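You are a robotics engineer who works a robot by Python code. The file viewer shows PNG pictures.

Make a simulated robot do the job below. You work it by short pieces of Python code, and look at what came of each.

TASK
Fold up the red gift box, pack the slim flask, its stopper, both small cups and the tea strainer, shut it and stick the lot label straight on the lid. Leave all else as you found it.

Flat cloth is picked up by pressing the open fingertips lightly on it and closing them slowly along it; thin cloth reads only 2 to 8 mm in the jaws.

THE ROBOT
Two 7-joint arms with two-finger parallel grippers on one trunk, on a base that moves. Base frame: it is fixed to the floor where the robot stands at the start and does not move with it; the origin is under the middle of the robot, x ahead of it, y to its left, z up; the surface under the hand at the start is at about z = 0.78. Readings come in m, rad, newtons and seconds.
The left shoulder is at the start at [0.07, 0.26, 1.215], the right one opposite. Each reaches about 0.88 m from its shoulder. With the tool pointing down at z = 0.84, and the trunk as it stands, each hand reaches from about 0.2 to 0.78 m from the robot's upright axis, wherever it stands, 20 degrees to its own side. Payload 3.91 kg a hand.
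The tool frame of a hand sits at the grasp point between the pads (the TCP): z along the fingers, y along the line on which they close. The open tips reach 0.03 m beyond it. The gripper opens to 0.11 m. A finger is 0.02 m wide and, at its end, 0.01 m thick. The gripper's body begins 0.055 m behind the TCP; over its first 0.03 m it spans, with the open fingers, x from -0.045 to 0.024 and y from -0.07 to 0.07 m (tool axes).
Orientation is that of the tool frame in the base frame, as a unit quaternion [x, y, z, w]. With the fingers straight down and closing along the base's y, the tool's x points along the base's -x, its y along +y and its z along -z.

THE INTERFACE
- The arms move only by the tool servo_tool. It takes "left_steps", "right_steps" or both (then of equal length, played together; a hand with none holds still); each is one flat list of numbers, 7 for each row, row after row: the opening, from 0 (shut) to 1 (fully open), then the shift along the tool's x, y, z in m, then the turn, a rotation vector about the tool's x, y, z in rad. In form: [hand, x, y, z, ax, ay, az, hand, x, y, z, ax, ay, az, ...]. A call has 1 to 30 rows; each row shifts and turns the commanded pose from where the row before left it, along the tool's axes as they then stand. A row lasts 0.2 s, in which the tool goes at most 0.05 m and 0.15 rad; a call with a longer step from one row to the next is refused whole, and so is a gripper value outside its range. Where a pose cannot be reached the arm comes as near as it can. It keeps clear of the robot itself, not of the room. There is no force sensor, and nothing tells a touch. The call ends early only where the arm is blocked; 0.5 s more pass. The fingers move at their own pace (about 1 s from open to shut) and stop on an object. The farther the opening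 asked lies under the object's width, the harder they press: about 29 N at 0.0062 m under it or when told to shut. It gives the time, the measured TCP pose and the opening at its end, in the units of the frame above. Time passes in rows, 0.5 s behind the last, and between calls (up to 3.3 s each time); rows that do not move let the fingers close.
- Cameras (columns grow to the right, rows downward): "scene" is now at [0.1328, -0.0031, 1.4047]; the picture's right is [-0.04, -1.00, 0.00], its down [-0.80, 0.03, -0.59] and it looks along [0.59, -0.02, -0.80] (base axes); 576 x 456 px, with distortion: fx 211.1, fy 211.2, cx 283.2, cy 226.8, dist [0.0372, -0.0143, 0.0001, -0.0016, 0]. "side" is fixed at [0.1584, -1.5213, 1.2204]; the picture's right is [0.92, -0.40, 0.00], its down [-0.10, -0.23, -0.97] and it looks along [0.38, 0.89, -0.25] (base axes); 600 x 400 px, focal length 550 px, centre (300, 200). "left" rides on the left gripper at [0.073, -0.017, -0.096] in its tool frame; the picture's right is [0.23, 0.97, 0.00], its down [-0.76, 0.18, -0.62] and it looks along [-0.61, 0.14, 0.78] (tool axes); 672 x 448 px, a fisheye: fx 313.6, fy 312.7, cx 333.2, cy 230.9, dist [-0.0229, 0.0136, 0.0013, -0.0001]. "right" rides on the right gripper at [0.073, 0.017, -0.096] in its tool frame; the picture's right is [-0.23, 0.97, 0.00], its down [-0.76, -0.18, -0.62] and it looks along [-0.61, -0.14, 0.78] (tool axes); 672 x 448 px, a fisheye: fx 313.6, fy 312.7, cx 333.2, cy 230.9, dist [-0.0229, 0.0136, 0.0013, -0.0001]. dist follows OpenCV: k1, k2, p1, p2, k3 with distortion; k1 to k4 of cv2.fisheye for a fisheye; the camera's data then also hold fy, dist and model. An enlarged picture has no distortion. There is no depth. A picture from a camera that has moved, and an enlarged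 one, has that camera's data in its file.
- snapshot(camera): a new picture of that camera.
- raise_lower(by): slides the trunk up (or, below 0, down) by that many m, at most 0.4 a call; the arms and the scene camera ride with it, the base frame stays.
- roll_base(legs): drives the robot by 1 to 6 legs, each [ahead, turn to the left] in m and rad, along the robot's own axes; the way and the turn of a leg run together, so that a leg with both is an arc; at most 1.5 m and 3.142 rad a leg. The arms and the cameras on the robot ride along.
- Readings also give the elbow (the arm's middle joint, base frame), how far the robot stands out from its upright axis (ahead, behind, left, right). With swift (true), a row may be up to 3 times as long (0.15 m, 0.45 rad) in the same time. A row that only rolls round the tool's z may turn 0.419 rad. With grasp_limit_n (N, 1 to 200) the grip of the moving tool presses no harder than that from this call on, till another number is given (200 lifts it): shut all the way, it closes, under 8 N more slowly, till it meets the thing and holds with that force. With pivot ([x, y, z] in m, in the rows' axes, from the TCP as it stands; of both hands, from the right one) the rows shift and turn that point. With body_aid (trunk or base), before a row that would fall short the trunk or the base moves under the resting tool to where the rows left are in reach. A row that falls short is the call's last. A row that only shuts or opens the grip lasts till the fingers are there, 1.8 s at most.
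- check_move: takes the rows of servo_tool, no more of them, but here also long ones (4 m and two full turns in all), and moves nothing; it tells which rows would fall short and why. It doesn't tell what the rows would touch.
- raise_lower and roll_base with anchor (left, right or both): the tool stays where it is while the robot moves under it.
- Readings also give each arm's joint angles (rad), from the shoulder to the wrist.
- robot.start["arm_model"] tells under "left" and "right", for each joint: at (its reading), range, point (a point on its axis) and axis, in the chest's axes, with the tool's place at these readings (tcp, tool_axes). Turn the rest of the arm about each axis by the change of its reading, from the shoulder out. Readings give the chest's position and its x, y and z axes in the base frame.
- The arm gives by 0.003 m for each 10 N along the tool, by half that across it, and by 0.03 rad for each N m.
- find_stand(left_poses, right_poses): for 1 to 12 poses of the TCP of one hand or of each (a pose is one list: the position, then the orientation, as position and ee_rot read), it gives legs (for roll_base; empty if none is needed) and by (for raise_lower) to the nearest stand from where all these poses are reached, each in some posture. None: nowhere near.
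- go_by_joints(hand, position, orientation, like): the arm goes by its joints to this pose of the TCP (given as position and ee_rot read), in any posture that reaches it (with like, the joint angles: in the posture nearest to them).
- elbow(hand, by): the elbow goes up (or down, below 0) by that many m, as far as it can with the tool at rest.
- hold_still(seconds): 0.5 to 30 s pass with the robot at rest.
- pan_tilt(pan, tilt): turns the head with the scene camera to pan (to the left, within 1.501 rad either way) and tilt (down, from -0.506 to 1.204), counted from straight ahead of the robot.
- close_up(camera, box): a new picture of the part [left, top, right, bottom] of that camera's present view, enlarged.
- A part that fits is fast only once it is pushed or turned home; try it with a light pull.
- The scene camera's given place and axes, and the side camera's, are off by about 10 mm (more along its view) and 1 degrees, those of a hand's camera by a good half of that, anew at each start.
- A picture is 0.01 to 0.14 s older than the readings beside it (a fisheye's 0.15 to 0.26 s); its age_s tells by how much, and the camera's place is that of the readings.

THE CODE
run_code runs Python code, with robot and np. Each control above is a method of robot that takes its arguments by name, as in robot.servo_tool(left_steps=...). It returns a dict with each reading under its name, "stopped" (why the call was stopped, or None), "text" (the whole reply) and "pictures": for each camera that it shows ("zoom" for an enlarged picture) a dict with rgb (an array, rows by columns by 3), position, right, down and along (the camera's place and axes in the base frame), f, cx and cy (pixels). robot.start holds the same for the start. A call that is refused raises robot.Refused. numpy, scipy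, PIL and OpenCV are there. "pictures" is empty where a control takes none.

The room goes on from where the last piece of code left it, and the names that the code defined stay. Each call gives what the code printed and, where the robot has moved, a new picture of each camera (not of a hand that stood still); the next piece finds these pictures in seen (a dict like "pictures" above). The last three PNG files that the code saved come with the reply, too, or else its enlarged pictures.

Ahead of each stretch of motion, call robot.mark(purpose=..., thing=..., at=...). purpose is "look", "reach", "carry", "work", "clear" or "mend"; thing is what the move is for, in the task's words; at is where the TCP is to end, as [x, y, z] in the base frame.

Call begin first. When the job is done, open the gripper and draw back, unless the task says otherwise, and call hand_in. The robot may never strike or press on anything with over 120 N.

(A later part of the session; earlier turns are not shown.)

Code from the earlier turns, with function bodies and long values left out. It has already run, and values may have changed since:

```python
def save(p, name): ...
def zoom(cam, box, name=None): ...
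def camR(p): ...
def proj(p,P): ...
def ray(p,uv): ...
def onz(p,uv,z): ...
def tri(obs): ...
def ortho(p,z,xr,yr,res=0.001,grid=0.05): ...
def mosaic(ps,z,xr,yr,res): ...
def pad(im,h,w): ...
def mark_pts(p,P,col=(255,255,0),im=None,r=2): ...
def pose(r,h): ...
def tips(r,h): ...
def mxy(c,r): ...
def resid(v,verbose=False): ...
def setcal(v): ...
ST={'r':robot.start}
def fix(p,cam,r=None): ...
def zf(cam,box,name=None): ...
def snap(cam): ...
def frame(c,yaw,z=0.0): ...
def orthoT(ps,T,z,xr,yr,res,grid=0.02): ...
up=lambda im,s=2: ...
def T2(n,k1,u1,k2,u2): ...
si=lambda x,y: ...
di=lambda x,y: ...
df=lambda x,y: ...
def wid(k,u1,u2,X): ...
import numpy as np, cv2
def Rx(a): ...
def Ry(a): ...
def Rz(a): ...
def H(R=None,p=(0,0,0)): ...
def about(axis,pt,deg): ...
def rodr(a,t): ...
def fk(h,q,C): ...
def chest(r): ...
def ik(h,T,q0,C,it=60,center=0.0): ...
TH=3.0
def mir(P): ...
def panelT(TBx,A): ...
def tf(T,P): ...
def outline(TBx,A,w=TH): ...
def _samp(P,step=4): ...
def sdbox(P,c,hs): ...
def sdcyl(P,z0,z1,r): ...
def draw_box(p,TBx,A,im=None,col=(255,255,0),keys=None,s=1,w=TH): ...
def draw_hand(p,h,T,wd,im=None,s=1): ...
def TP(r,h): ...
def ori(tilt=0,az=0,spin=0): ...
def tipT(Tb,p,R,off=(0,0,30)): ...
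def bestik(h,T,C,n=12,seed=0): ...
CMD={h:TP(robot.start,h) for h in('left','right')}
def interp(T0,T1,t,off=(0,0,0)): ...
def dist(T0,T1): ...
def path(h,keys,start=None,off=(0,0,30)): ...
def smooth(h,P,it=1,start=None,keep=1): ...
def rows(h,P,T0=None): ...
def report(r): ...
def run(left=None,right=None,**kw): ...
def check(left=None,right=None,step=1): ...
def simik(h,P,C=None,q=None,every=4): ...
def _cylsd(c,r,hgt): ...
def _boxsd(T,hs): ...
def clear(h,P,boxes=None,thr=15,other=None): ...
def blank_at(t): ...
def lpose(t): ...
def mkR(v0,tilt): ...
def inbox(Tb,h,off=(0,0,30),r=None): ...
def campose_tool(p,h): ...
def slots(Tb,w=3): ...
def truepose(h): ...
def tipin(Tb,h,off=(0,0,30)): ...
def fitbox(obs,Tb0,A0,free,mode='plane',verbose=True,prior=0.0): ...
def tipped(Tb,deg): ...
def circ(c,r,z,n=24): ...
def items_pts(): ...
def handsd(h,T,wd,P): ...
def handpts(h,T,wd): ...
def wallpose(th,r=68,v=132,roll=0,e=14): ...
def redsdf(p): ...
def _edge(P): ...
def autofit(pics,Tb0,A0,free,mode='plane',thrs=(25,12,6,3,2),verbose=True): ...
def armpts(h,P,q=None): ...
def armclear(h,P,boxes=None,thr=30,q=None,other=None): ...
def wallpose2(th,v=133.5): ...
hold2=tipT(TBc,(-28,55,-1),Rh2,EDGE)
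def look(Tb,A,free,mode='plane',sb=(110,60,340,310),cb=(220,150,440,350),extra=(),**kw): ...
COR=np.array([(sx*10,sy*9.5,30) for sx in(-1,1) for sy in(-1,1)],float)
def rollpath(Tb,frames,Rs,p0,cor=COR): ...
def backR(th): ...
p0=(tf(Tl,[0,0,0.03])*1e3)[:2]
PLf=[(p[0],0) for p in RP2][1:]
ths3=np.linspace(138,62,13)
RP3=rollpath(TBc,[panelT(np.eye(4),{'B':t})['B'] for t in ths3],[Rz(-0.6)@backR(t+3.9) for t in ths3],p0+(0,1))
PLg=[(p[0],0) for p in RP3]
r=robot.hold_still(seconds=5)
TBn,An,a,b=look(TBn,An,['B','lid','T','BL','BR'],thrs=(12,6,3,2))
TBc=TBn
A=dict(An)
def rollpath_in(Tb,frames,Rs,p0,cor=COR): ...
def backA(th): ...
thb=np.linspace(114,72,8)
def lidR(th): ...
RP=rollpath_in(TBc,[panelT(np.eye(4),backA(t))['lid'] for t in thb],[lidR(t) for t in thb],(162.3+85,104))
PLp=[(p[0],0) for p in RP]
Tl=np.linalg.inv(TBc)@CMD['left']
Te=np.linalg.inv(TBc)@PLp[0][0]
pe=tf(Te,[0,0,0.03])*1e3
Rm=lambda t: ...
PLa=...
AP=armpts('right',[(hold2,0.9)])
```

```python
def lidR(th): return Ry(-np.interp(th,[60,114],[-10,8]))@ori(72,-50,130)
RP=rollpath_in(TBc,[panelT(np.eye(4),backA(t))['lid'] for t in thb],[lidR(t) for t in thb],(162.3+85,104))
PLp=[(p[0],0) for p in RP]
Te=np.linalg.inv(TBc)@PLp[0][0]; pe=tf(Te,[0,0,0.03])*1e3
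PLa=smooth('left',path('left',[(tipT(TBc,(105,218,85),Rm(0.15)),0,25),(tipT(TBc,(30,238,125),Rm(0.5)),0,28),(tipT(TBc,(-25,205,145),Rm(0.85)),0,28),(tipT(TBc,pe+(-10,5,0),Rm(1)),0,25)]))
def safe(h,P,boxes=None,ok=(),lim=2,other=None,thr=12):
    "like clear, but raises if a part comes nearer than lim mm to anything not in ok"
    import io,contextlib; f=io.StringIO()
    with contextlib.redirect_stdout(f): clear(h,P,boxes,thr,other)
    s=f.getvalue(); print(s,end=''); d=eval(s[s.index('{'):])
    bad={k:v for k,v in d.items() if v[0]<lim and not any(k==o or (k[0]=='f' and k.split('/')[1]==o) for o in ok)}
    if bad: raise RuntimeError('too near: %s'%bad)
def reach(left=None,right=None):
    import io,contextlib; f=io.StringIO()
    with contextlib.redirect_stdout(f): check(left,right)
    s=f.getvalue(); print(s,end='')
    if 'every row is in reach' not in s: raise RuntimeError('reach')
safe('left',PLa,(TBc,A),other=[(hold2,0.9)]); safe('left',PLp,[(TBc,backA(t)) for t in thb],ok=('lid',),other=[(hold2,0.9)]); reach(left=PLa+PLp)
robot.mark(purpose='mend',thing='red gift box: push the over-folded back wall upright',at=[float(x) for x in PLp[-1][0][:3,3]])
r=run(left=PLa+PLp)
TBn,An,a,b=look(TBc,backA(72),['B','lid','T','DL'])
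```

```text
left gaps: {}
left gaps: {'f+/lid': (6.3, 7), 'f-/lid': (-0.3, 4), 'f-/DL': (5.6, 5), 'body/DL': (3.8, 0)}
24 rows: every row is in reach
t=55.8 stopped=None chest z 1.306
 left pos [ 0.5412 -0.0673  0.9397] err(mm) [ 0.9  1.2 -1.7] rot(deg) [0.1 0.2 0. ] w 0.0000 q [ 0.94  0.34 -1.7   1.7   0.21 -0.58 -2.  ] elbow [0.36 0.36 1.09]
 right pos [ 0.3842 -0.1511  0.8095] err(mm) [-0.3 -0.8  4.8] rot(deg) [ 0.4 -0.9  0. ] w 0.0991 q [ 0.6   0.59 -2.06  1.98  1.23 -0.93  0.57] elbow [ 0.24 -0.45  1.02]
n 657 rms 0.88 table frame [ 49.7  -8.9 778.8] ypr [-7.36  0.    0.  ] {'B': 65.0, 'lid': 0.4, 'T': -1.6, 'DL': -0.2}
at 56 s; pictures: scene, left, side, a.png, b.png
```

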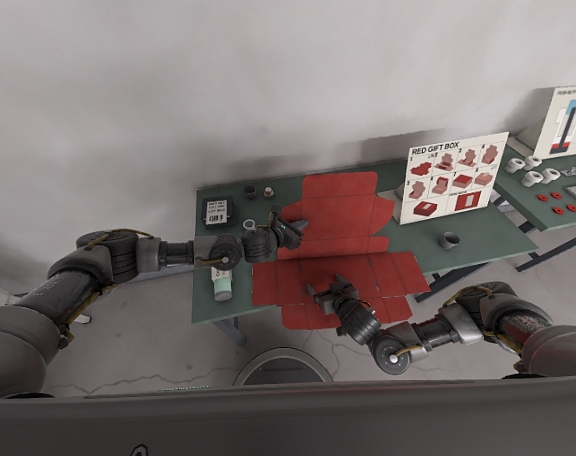

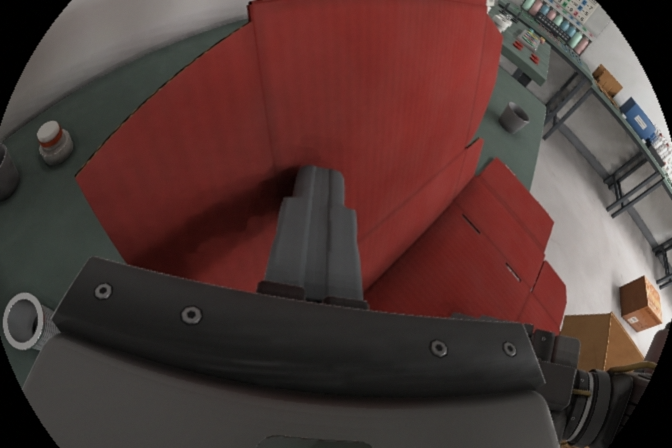

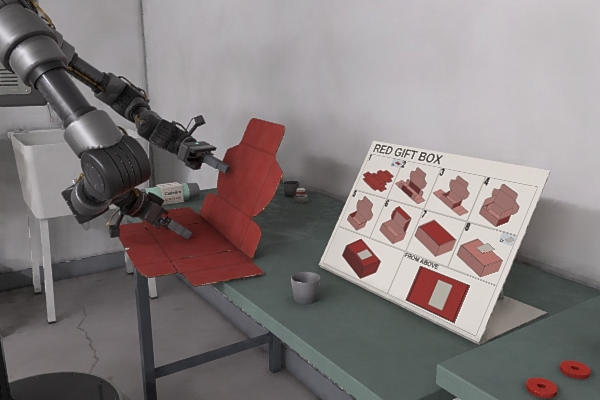

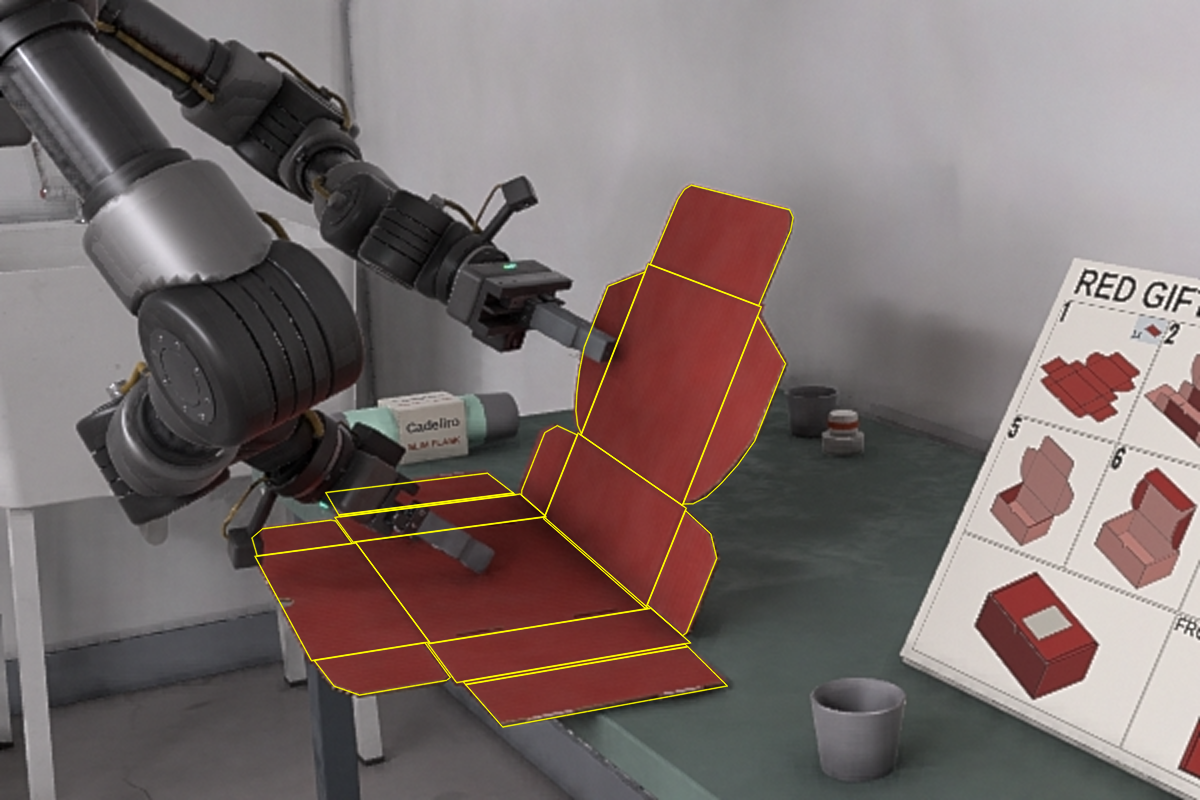

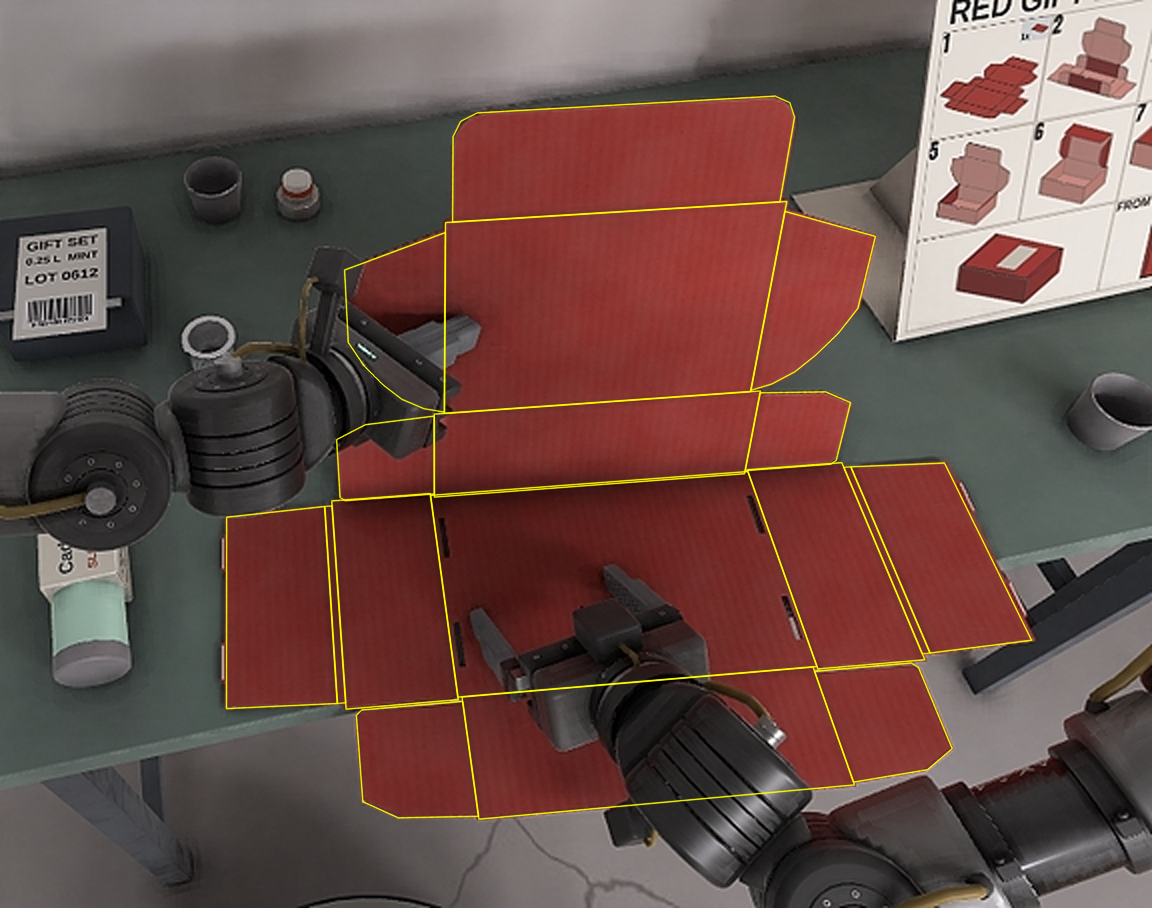

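```python
PLq=[PLp[i] for i in(6,5,4,3,2,1)]
r=run(left=PLq)
a=zf('side',(110,60,340,310)); b=zf('scene',(220,150,440,350)); save(a,'a.png')
def scan(pics,Tb,A,key,vals):
    best=[]
    for x in vals:
        B=dict(A); B[key]=x; sc=0
        for p in pics:
            redsdf(p); U=np.zeros(p['mask'].shape,np.uint8)
            for k,Q in outline(Tb,B,1.5).items(): cv2.fillPoly(U,[np.clip(np.round((proj(p,Q)+0.5)*2-0.5),-1e4,1e4).astype(np.int32)],1)
            sc+=(U&p['mask']).sum()-0.5*(U&(1-p['mask'])).sum()
        best.append(sc)
    B=dict(A); B[key]=float(vals[int(np.argmax(best))]); return B
A=scan([a,b],TBc,{},'B',np.arange(60,120,3)); print(A)
TBn,An,a,b=look(TBc,A,['B','lid','T','DL'],thrs=(10,5,3,2))
```

```text
t=57.5 stopped=None chest z 1.305
 left pos [ 0.4189 -0.0746  0.9405] err(mm) [-1.7 -0.4 -0.1] rot(deg) [-0.3 -0.1  0.4] w 0.0000 q [ 0.68  0.31 -1.85  1.93  0.84 -0.65 -2.74] elbow [0.3  0.35 1.02]
 right pos [ 0.384  -0.1511  0.8095] err(mm) [-0.5 -0.8  4.8] rot(deg) [ 0.4 -0.9  0. ] w 0.0991 q [ 0.6   0.59 -2.06  1.98  1.23 -0.93  0.56] elbow [ 0.24 -0.45  1.02]
{'B': 81.0}
n 651 rms 0.92 table frame [ 49.8  -9.1 778.8] ypr [-7.39  0.    0.  ] {'B': 80.8, 'lid': 0.5, 'T': -0.9, 'DL': 0.3}
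at 58 s; pictures: scene, left, side, a.png, b.png
```

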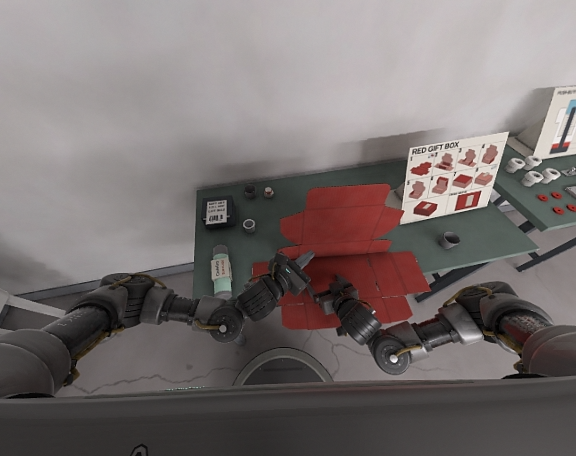

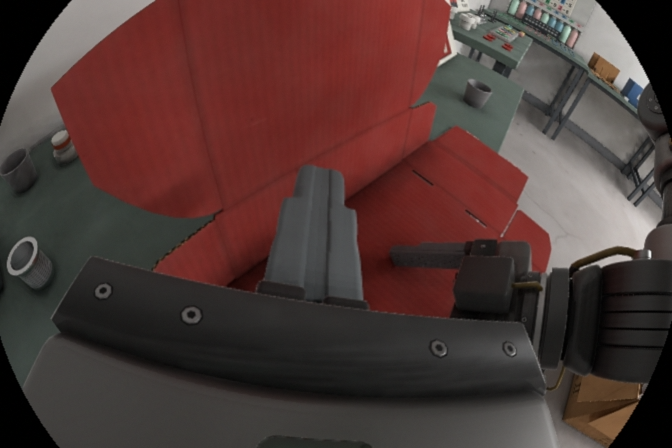

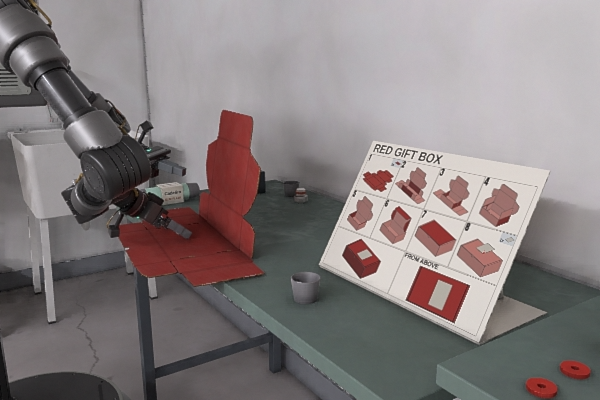

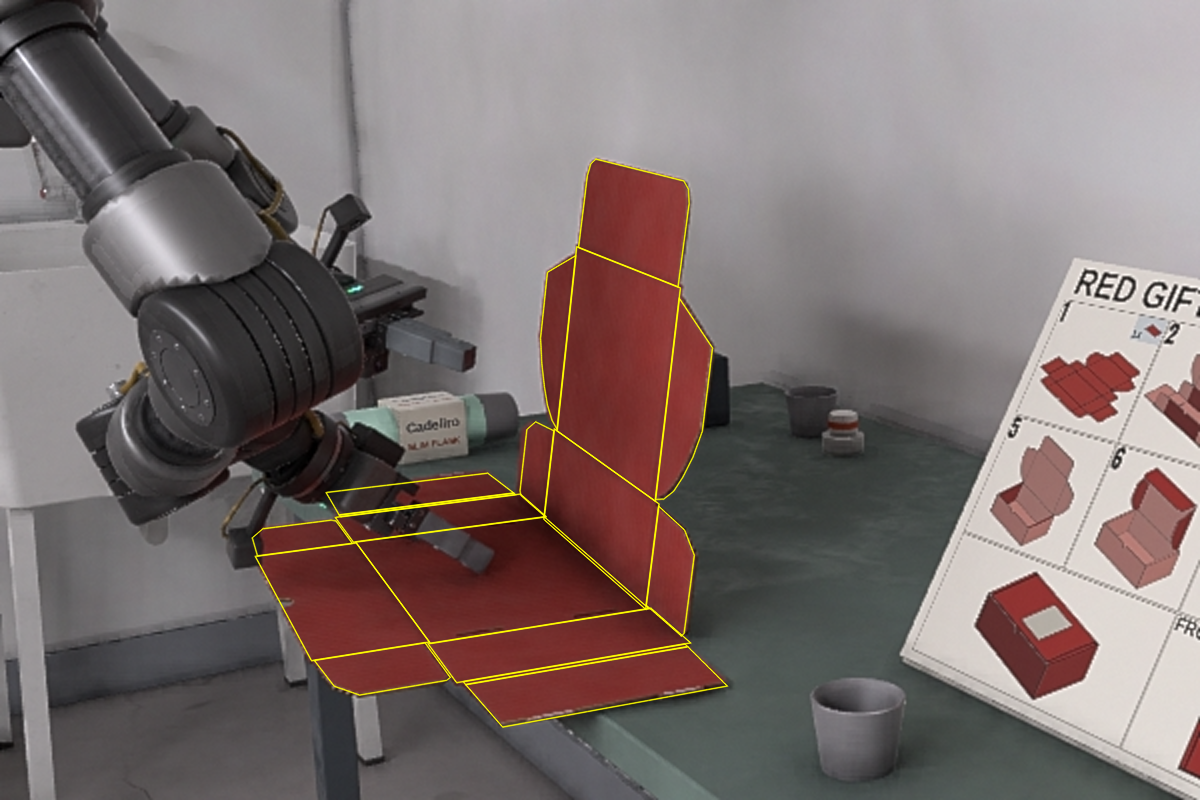

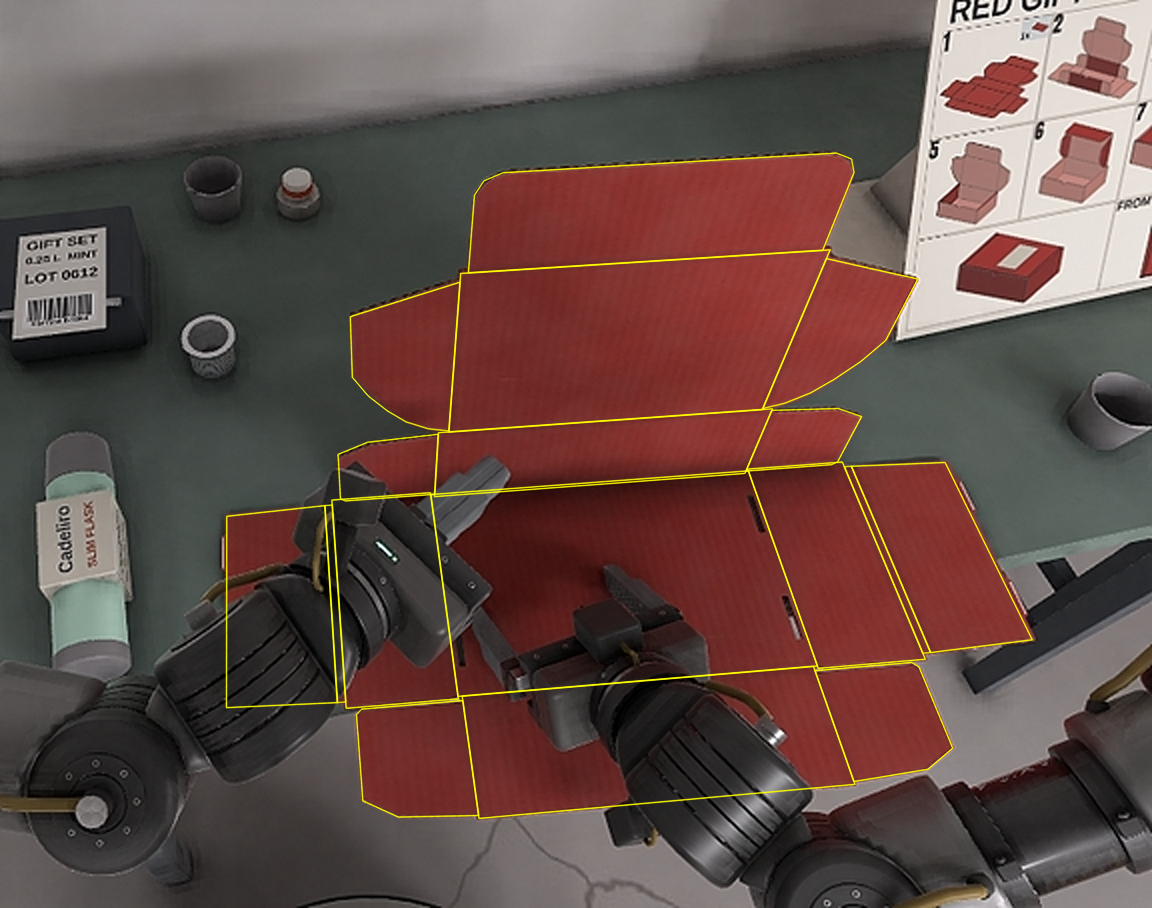

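```python
TBc=TBn; A={'B':80.8,'lid':0.5}
RLh=ori(20,-90,90); EDL=(-10,0,30)
holdL=tipT(TBc,(12,45,-1),RLh,EDL)
Tl=np.linalg.inv(TBc)@CMD['left']
PLh=smooth('left',path('left',[(tipT(TBc,(15,100,110),interp(Tl,H(RLh),0.55)[:3,:3],EDL),0.35,25),(tipT(TBc,(12,50,45),RLh,EDL),0.6,25),(tipT(TBc,(12,45,10),RLh,EDL),0.6,12)]))
PLh+=path('left',[(holdL,0.6,4)],start=PLh[-1])
RF=Rz(30)@ori(48,0,0); CF=np.array([-10,-9.5,30.])
def frontpath(ths,s=16,v=18):
    out=[]; fr=[panelT(np.eye(4),{'F':t})['F'] for t in ths]
    for i,Fm in enumerate(fr):
        T=tipT(np.eye(4),tf(Fm,[-0.1623,v/1e3,0])*1e3,RF,CF-(0,0,s)); c=tf(np.linalg.inv(Fm)@T,COR/1e3)*1e3
        if c[:,2].max()>0: break
        out.append(TBc@T)
    p0=(tf(np.linalg.inv(Fm)@T,[0,0,0.03])*1e3)[:2]
    RP=rollpath(TBc,fr[i:],[RF]*(len(fr)-i),p0); print('tip contact',np.round([p[1][:2] for p in RP]).T)
    return out+[p[0] for p in RP]
thf=np.linspace(0,122,19); PF=[(T,0) for T in frontpath(thf)]
Tr=np.linalg.inv(TBc)@CMD['right']; pr=tf(Tr,[0,0,.03])*1e3; pf=tf(np.linalg.inv(TBc)@PF[0][0],[0,0,.03])*1e3; print(pr,pf)
zF=RF[:,2]
PRa=smooth('right',path('right',[(tipT(TBc,pr+(-8,0,16),Tr[:3,:3]),0.85,10),(tipT(TBc,pf-zF*50+(8,0,-4),RF),0,24),(tipT(TBc,pf-zF*22+(-5,0,-4),RF),0,12),(tipT(TBc,pf+(-3,0,-3),RF),0,9)]))
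print(len(PLh),len(PRa))
clear('right',PRa,(TBc,A),other=PLh); clear('left',PLh,(TBc,A),other=PRa)
BXf=[(TBc,dict(A,F=t)) for t in thf]
clear('right',PF,BXf,other=[(holdL,0.6)]); clear('left',[(holdL,0.6)]*len(thf),BXf)
APl=armclear('left',PLh,(TBc,A)); APr=armclear('right',PRa+PF,(TBc,A),other=APl)
check(left=PLh,right=PRa+PF)
```

```text
tip contact [[-147. -147. -147. -147. -147. -147. -147. -147. -147. -147. -147. -147.]
 [  24.   24.   24.   24.   24.   24.   24.   24.   24.   24.   24.   24.]]
[-17.9388  57.4764   6.6604] [-162.5475   28.8267  -18.1375]
15 14
right gaps: {'f+/table': (6.5, 0), 'f-/table': (6.5, 0), 'f+/floor': (3.7, 0), 'f-/floor': (3.7, 0), 'f+/F': (3.7, 6), 'f-/F': (2.2, 7)}
left gaps: {'f+/table': (-1.7, 14), 'f-/table': (-1.7, 14), 'f+/floor': (-3.7, 14), 'f-/floor': (-3.7, 14)}
right gaps: {'f+/F': (3.0, 0), 'f-/F': (-0.4, 0), 'f+/OTHER': (0.3, 18), 'f-/OTHER': (0.3, 18)}
left gaps: {'f+/table': (-1.7, 0), 'f-/table': (-1.7, 0), 'f+/floor': (-3.7, 0), 'f-/floor': (-3.7, 0), 'body/F': (-1.7, 17), 'f+/F': (-0.1, 18)}
left arm gaps {} max ik err 0.0000 q end [ 1.11 -0.2  -1.81  1.13 -0.89 -0.26 -1.88] q range [ 0.78 -0.2  -1.86  1.13 -0.94 -0.84 -2.6 ] [ 1.2   0.34 -1.76  1.97  0.65 -0.25 -1.66]
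right arm gaps {} max ik err 0.0000 q end [ 0.31  0.92 -1.52  2.22  0.5  -0.78  0.6 ] q range [ 0.09  0.6  -2.01  2.01  0.5  -0.94  0.26] [ 0.56  0.93 -1.52  2.31  1.23 -0.51  0.6 ]
33 rows: every row is in reach
at 58 s; pictures: scene, side
```

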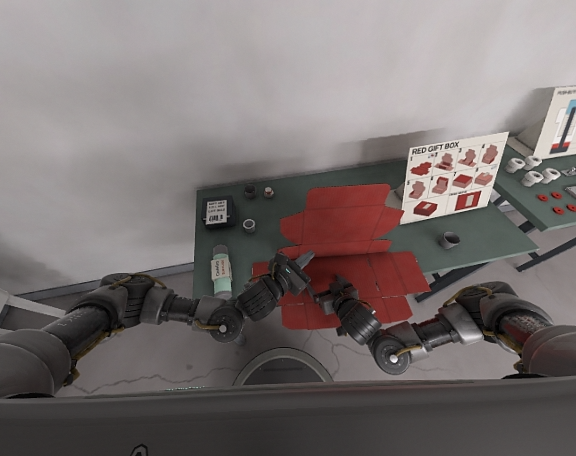

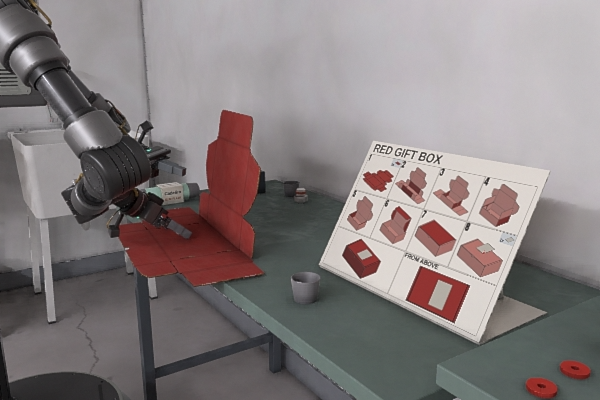

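```python
RLh=ori(14,-90,90); holdL=tipT(TBc,(22,48,-1),RLh,EDL); GH=0.52
PLh=smooth('left',path('left',[(tipT(TBc,(20,100,110),interp(Tl,H(RLh),0.55)[:3,:3],EDL),0.3,25),(tipT(TBc,(22,53,45),RLh,EDL),GH,25),(tipT(TBc,(22,48,10),RLh,EDL),GH,12)]))
PLh+=path('left',[(holdL,GH,4)],start=PLh[-1])
thf=np.linspace(0,123,19); PF=[(T,0) for T in frontpath(thf,v=24)]
pf=tf(np.linalg.inv(TBc)@PF[0][0],[0,0,.03])*1e3
PRa=smooth('right',path('right',[(tipT(TBc,pr+(-8,0,18),Tr[:3,:3]),0.85,10),(tipT(TBc,pf-zF*58+(8,0,-2),RF),0,24),(tipT(TBc,pf-zF*25+(-9,0,-4),RF),0,12),(tipT(TBc,pf+(-3,0,-3),RF),0,9)]))
safe('right',PRa,(TBc,A),other=PLh); safe('left',PLh,(TBc,A),ok=('floor','table'),other=PRa)
BXf=[(TBc,dict(A,F=t-3)) for t in thf]
safe('right',PF,BXf,ok=('F',),other=[(holdL,GH)]); safe('left',[(holdL,GH)]*len(thf),BXf,ok=('floor','table'))
reach(left=PLh,right=PRa+PF)
robot.mark(purpose='reach',thing='red gift box: front wall, from beneath; left hand holds the floor',at=[float(x) for x in PRa[-1][0][:3,3]])
r=run(left=PLh,right=PRa)
TBn,An,a,b=look(TBc,A,['B','F'],thrs=(6,3,2))
```

```text
tip contact [[-147. -147. -147. -147. -147. -147. -147. -147. -147. -147. -147. -147.]
 [  30.   30.   30.   30.   30.   30.   30.   30.   30.   30.   30.   30.]]
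right gaps: {'f+/table': (7.5, 0), 'f-/table': (7.5, 0), 'f+/floor': (4.7, 0), 'f-/floor': (4.7, 0), 'f+/F': (7.2, 16), 'f-/F': (3.7, 16)}
left gaps: {'f+/table': (-1.7, 14), 'f-/table': (-1.7, 14), 'f+/floor': (-3.2, 14), 'f-/floor': (-3.2, 14), 'body/B': (11.0, 14), 'body/lid': (11.8, 14)}
right gaps: {'f+/F': (-0.7, 6), 'f-/F': (-3.4, 6), 'f+/OTHER': (10.8, 18), 'f-/OTHER': (7.7, 18)}
left gaps: {'f+/table': (-1.7, 0), 'f-/table': (-1.7, 0), 'f+/floor': (-3.2, 18), 'f-/floor': (-3.2, 18), 'body/B': (11.0, 0), 'body/lid': (11.8, 18), 'body/F': (6.0, 18)}
36 rows: every row is in reach
t=62.2 stopped=None chest z 1.306
 left pos [ 0.4466 -0.1553  0.814 ] err(mm) [-0.3 -1.7  4.7] rot(deg) [ 0.   0.  -0.1] w 0.0572 q [ 1.17 -0.3  -1.88  0.99 -0.96 -0.16 -1.83] elbow [0.39 0.12 1.16]
 right pos [ 0.241  -0.1863  0.779 ] err(mm) [-0.4 -0.9  1.3] rot(deg) [ 0.2 -0.2 -0. ] w 0.0001 q [ 0.28  0.8  -2.01  2.06  1.07 -0.56  0.39] elbow [ 0.14 -0.51  1.03]
n 702 rms 0.89 table frame [ 49.6  -9.1 778.8] ypr [-7.39  0.    0.  ] {'B': 80.6, 'lid': 0.5, 'F': -0.2}
at 62 s; pictures: scene, right, left, side, a.png, b.png
```

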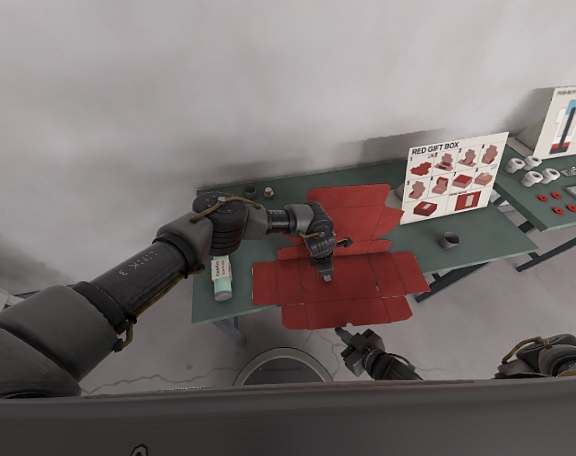

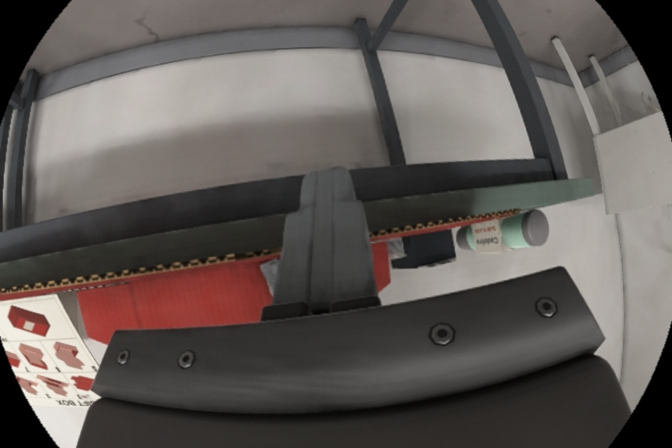

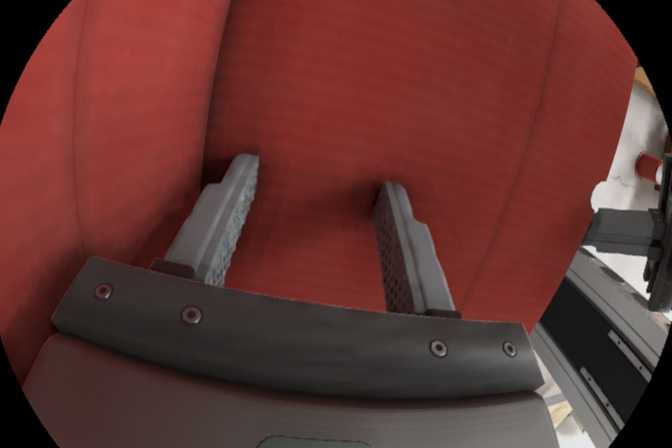

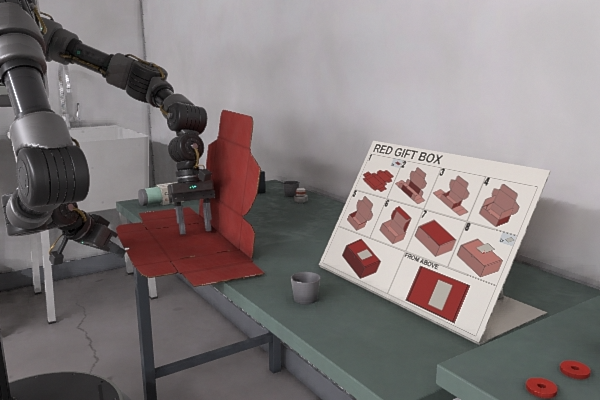

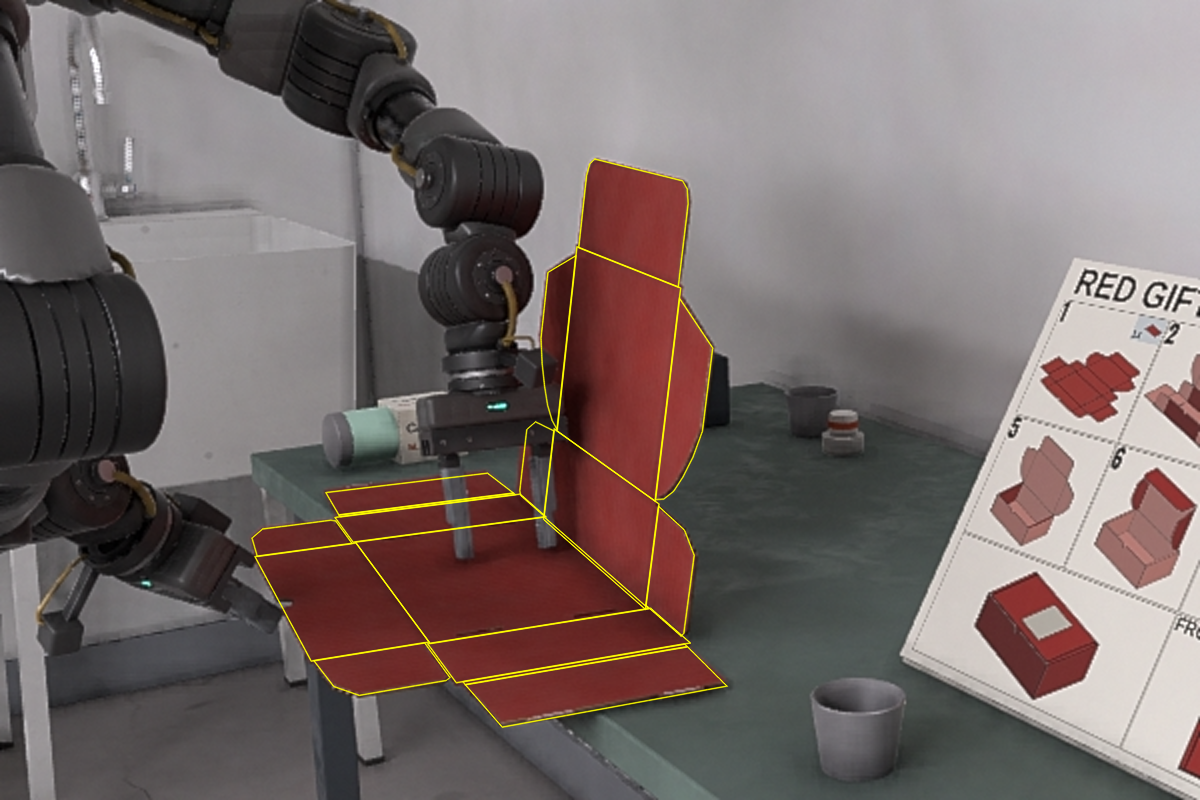

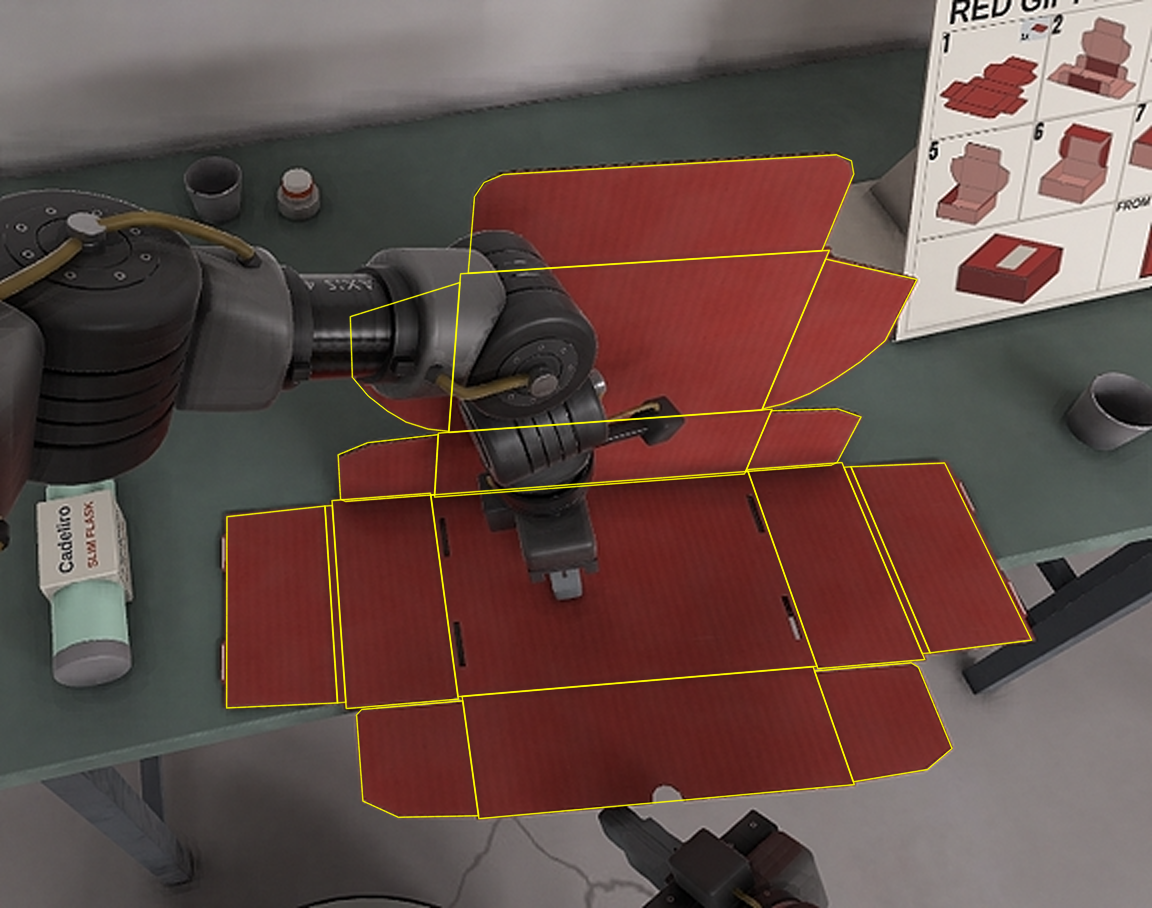

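```python
robot.mark(purpose='work',thing='red gift box: fold the front wall up',at=[float(x) for x in PF[-1][0][:3,3]])
r=run(right=PF)
TBn,An,a,b=look(TBc,dict(A,F=118),['B','F'],thrs=(10,6,3,2))
```

```text
t=66.3 stopped=None chest z 1.305
 left pos [ 0.4477 -0.1555  0.8143] err(mm) [ 0.8 -1.9  5. ] rot(deg) [0. 0. 0.] w 0.0568 q [ 1.17 -0.3  -1.88  1.   -0.96 -0.16 -1.83] elbow [0.39 0.12 1.16]
 right pos [ 0.3477 -0.1818  0.8505] err(mm) [-2.  -1.6  1.3] rot(deg) [0.3 0.1 0.1] w 0.0001 q [ 0.65  0.87 -2.02  2.22  0.79 -0.8   0.63] elbow [ 0.22 -0.53  1.08]
n 660 rms 0.86 table frame [ 50.4  -9.3 778.8] ypr [-7.43  0.    0.  ] {'B': 80.9, 'lid': 0.5, 'F': 119.9}
at 66 s; pictures: scene, right, side, a.png, b.png
```

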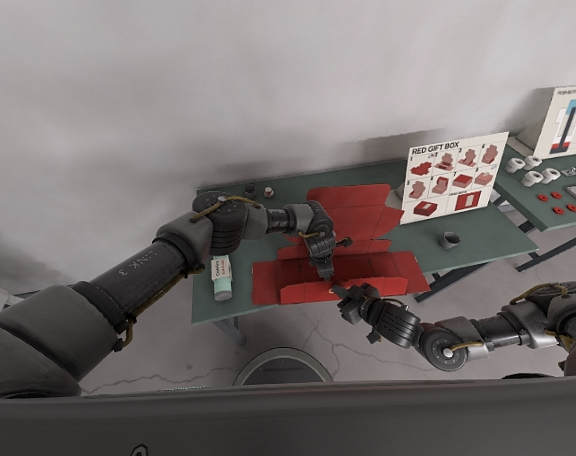

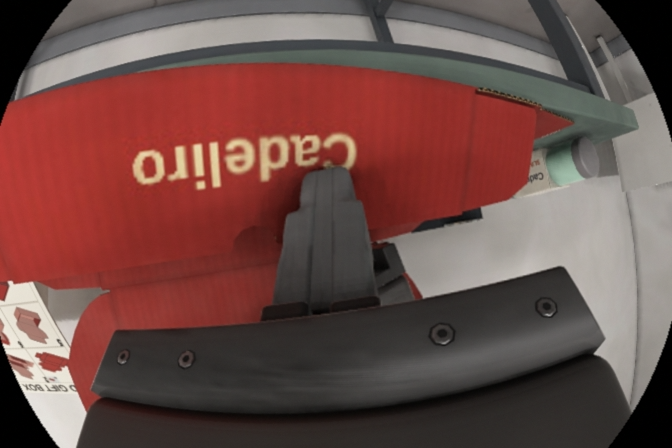

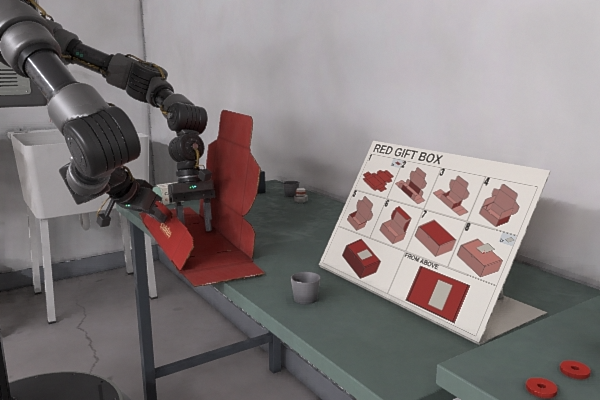

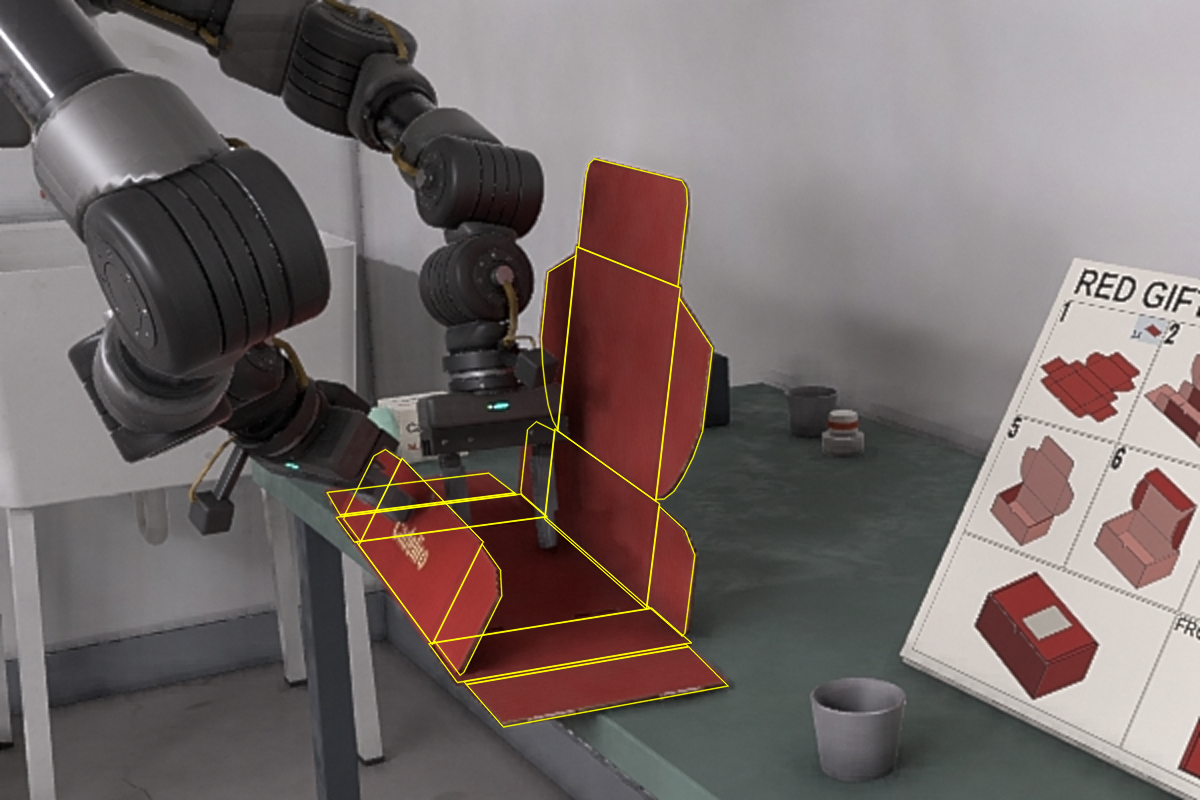

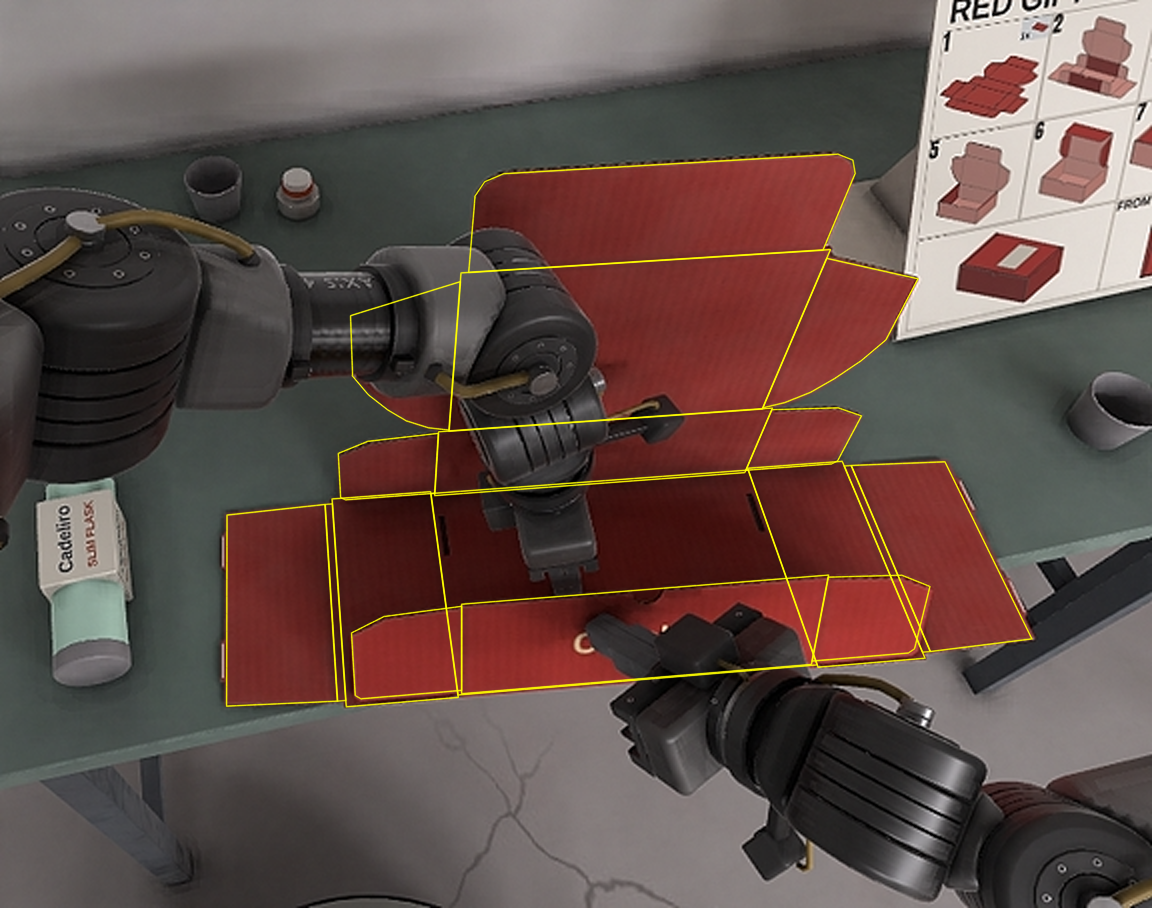

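```python
r1=robot.hold_still(seconds=1); print(r1['right_position'],r1['left_position'])
r1=robot.hold_still(seconds=3); print(r1['right_position'],r1['left_position']); ST['r']=r1
print(thf[10:])
r=run(right=[PF[i] for i in(17,16,15,14,13,12,11,10)])
a=zf('side',(110,60,340,310)); b=zf('scene',(220,150,440,350))
A1=scan([a,b],TBn,An,'F',np.arange(60,120,3)); print(A1)
TBn,An,a,b=look(TBn,A1,['B','F'],thrs=(10,6,3,2))
```

```text
[0.3476, -0.1818, 0.8505] [0.4477, -0.1556, 0.8143]
[0.3479, -0.1817, 0.8504] [0.4477, -0.1556, 0.8143]
[ 68.3333  75.1667  82.      88.8333  95.6667 102.5    109.3333 116.1667 123.    ]
t=72.6 stopped=None chest z 1.305
 left pos [ 0.4478 -0.1556  0.8143] err(mm) [ 0.9 -2.   5. ] rot(deg) [ 0.   0.  -0.1] w 0.0568 q [ 1.17 -0.3  -1.88  1.   -0.96 -0.16 -1.82] elbow [0.39 0.12 1.16]
 right pos [ 0.2891 -0.1831  0.8544] err(mm) [-0.1  0.   0.5] rot(deg) [ 0.2 -0.1  0. ] w 0.0001 q [ 0.4   0.87 -1.97  2.32  1.05 -0.74  0.28] elbow [ 0.17 -0.53  1.06]
{'B': np.float64(80.91381017911681), 'lid': 0.5, 'F': 90.0}
n 731 rms 0.88 table frame [ 50.6  -9.2 778.8] ypr [-7.44  0.    0.  ] {'B': 81.0, 'lid': 0.5, 'F': 90.5}
at 73 s; pictures: scene, right, side, a.png, b.png
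```

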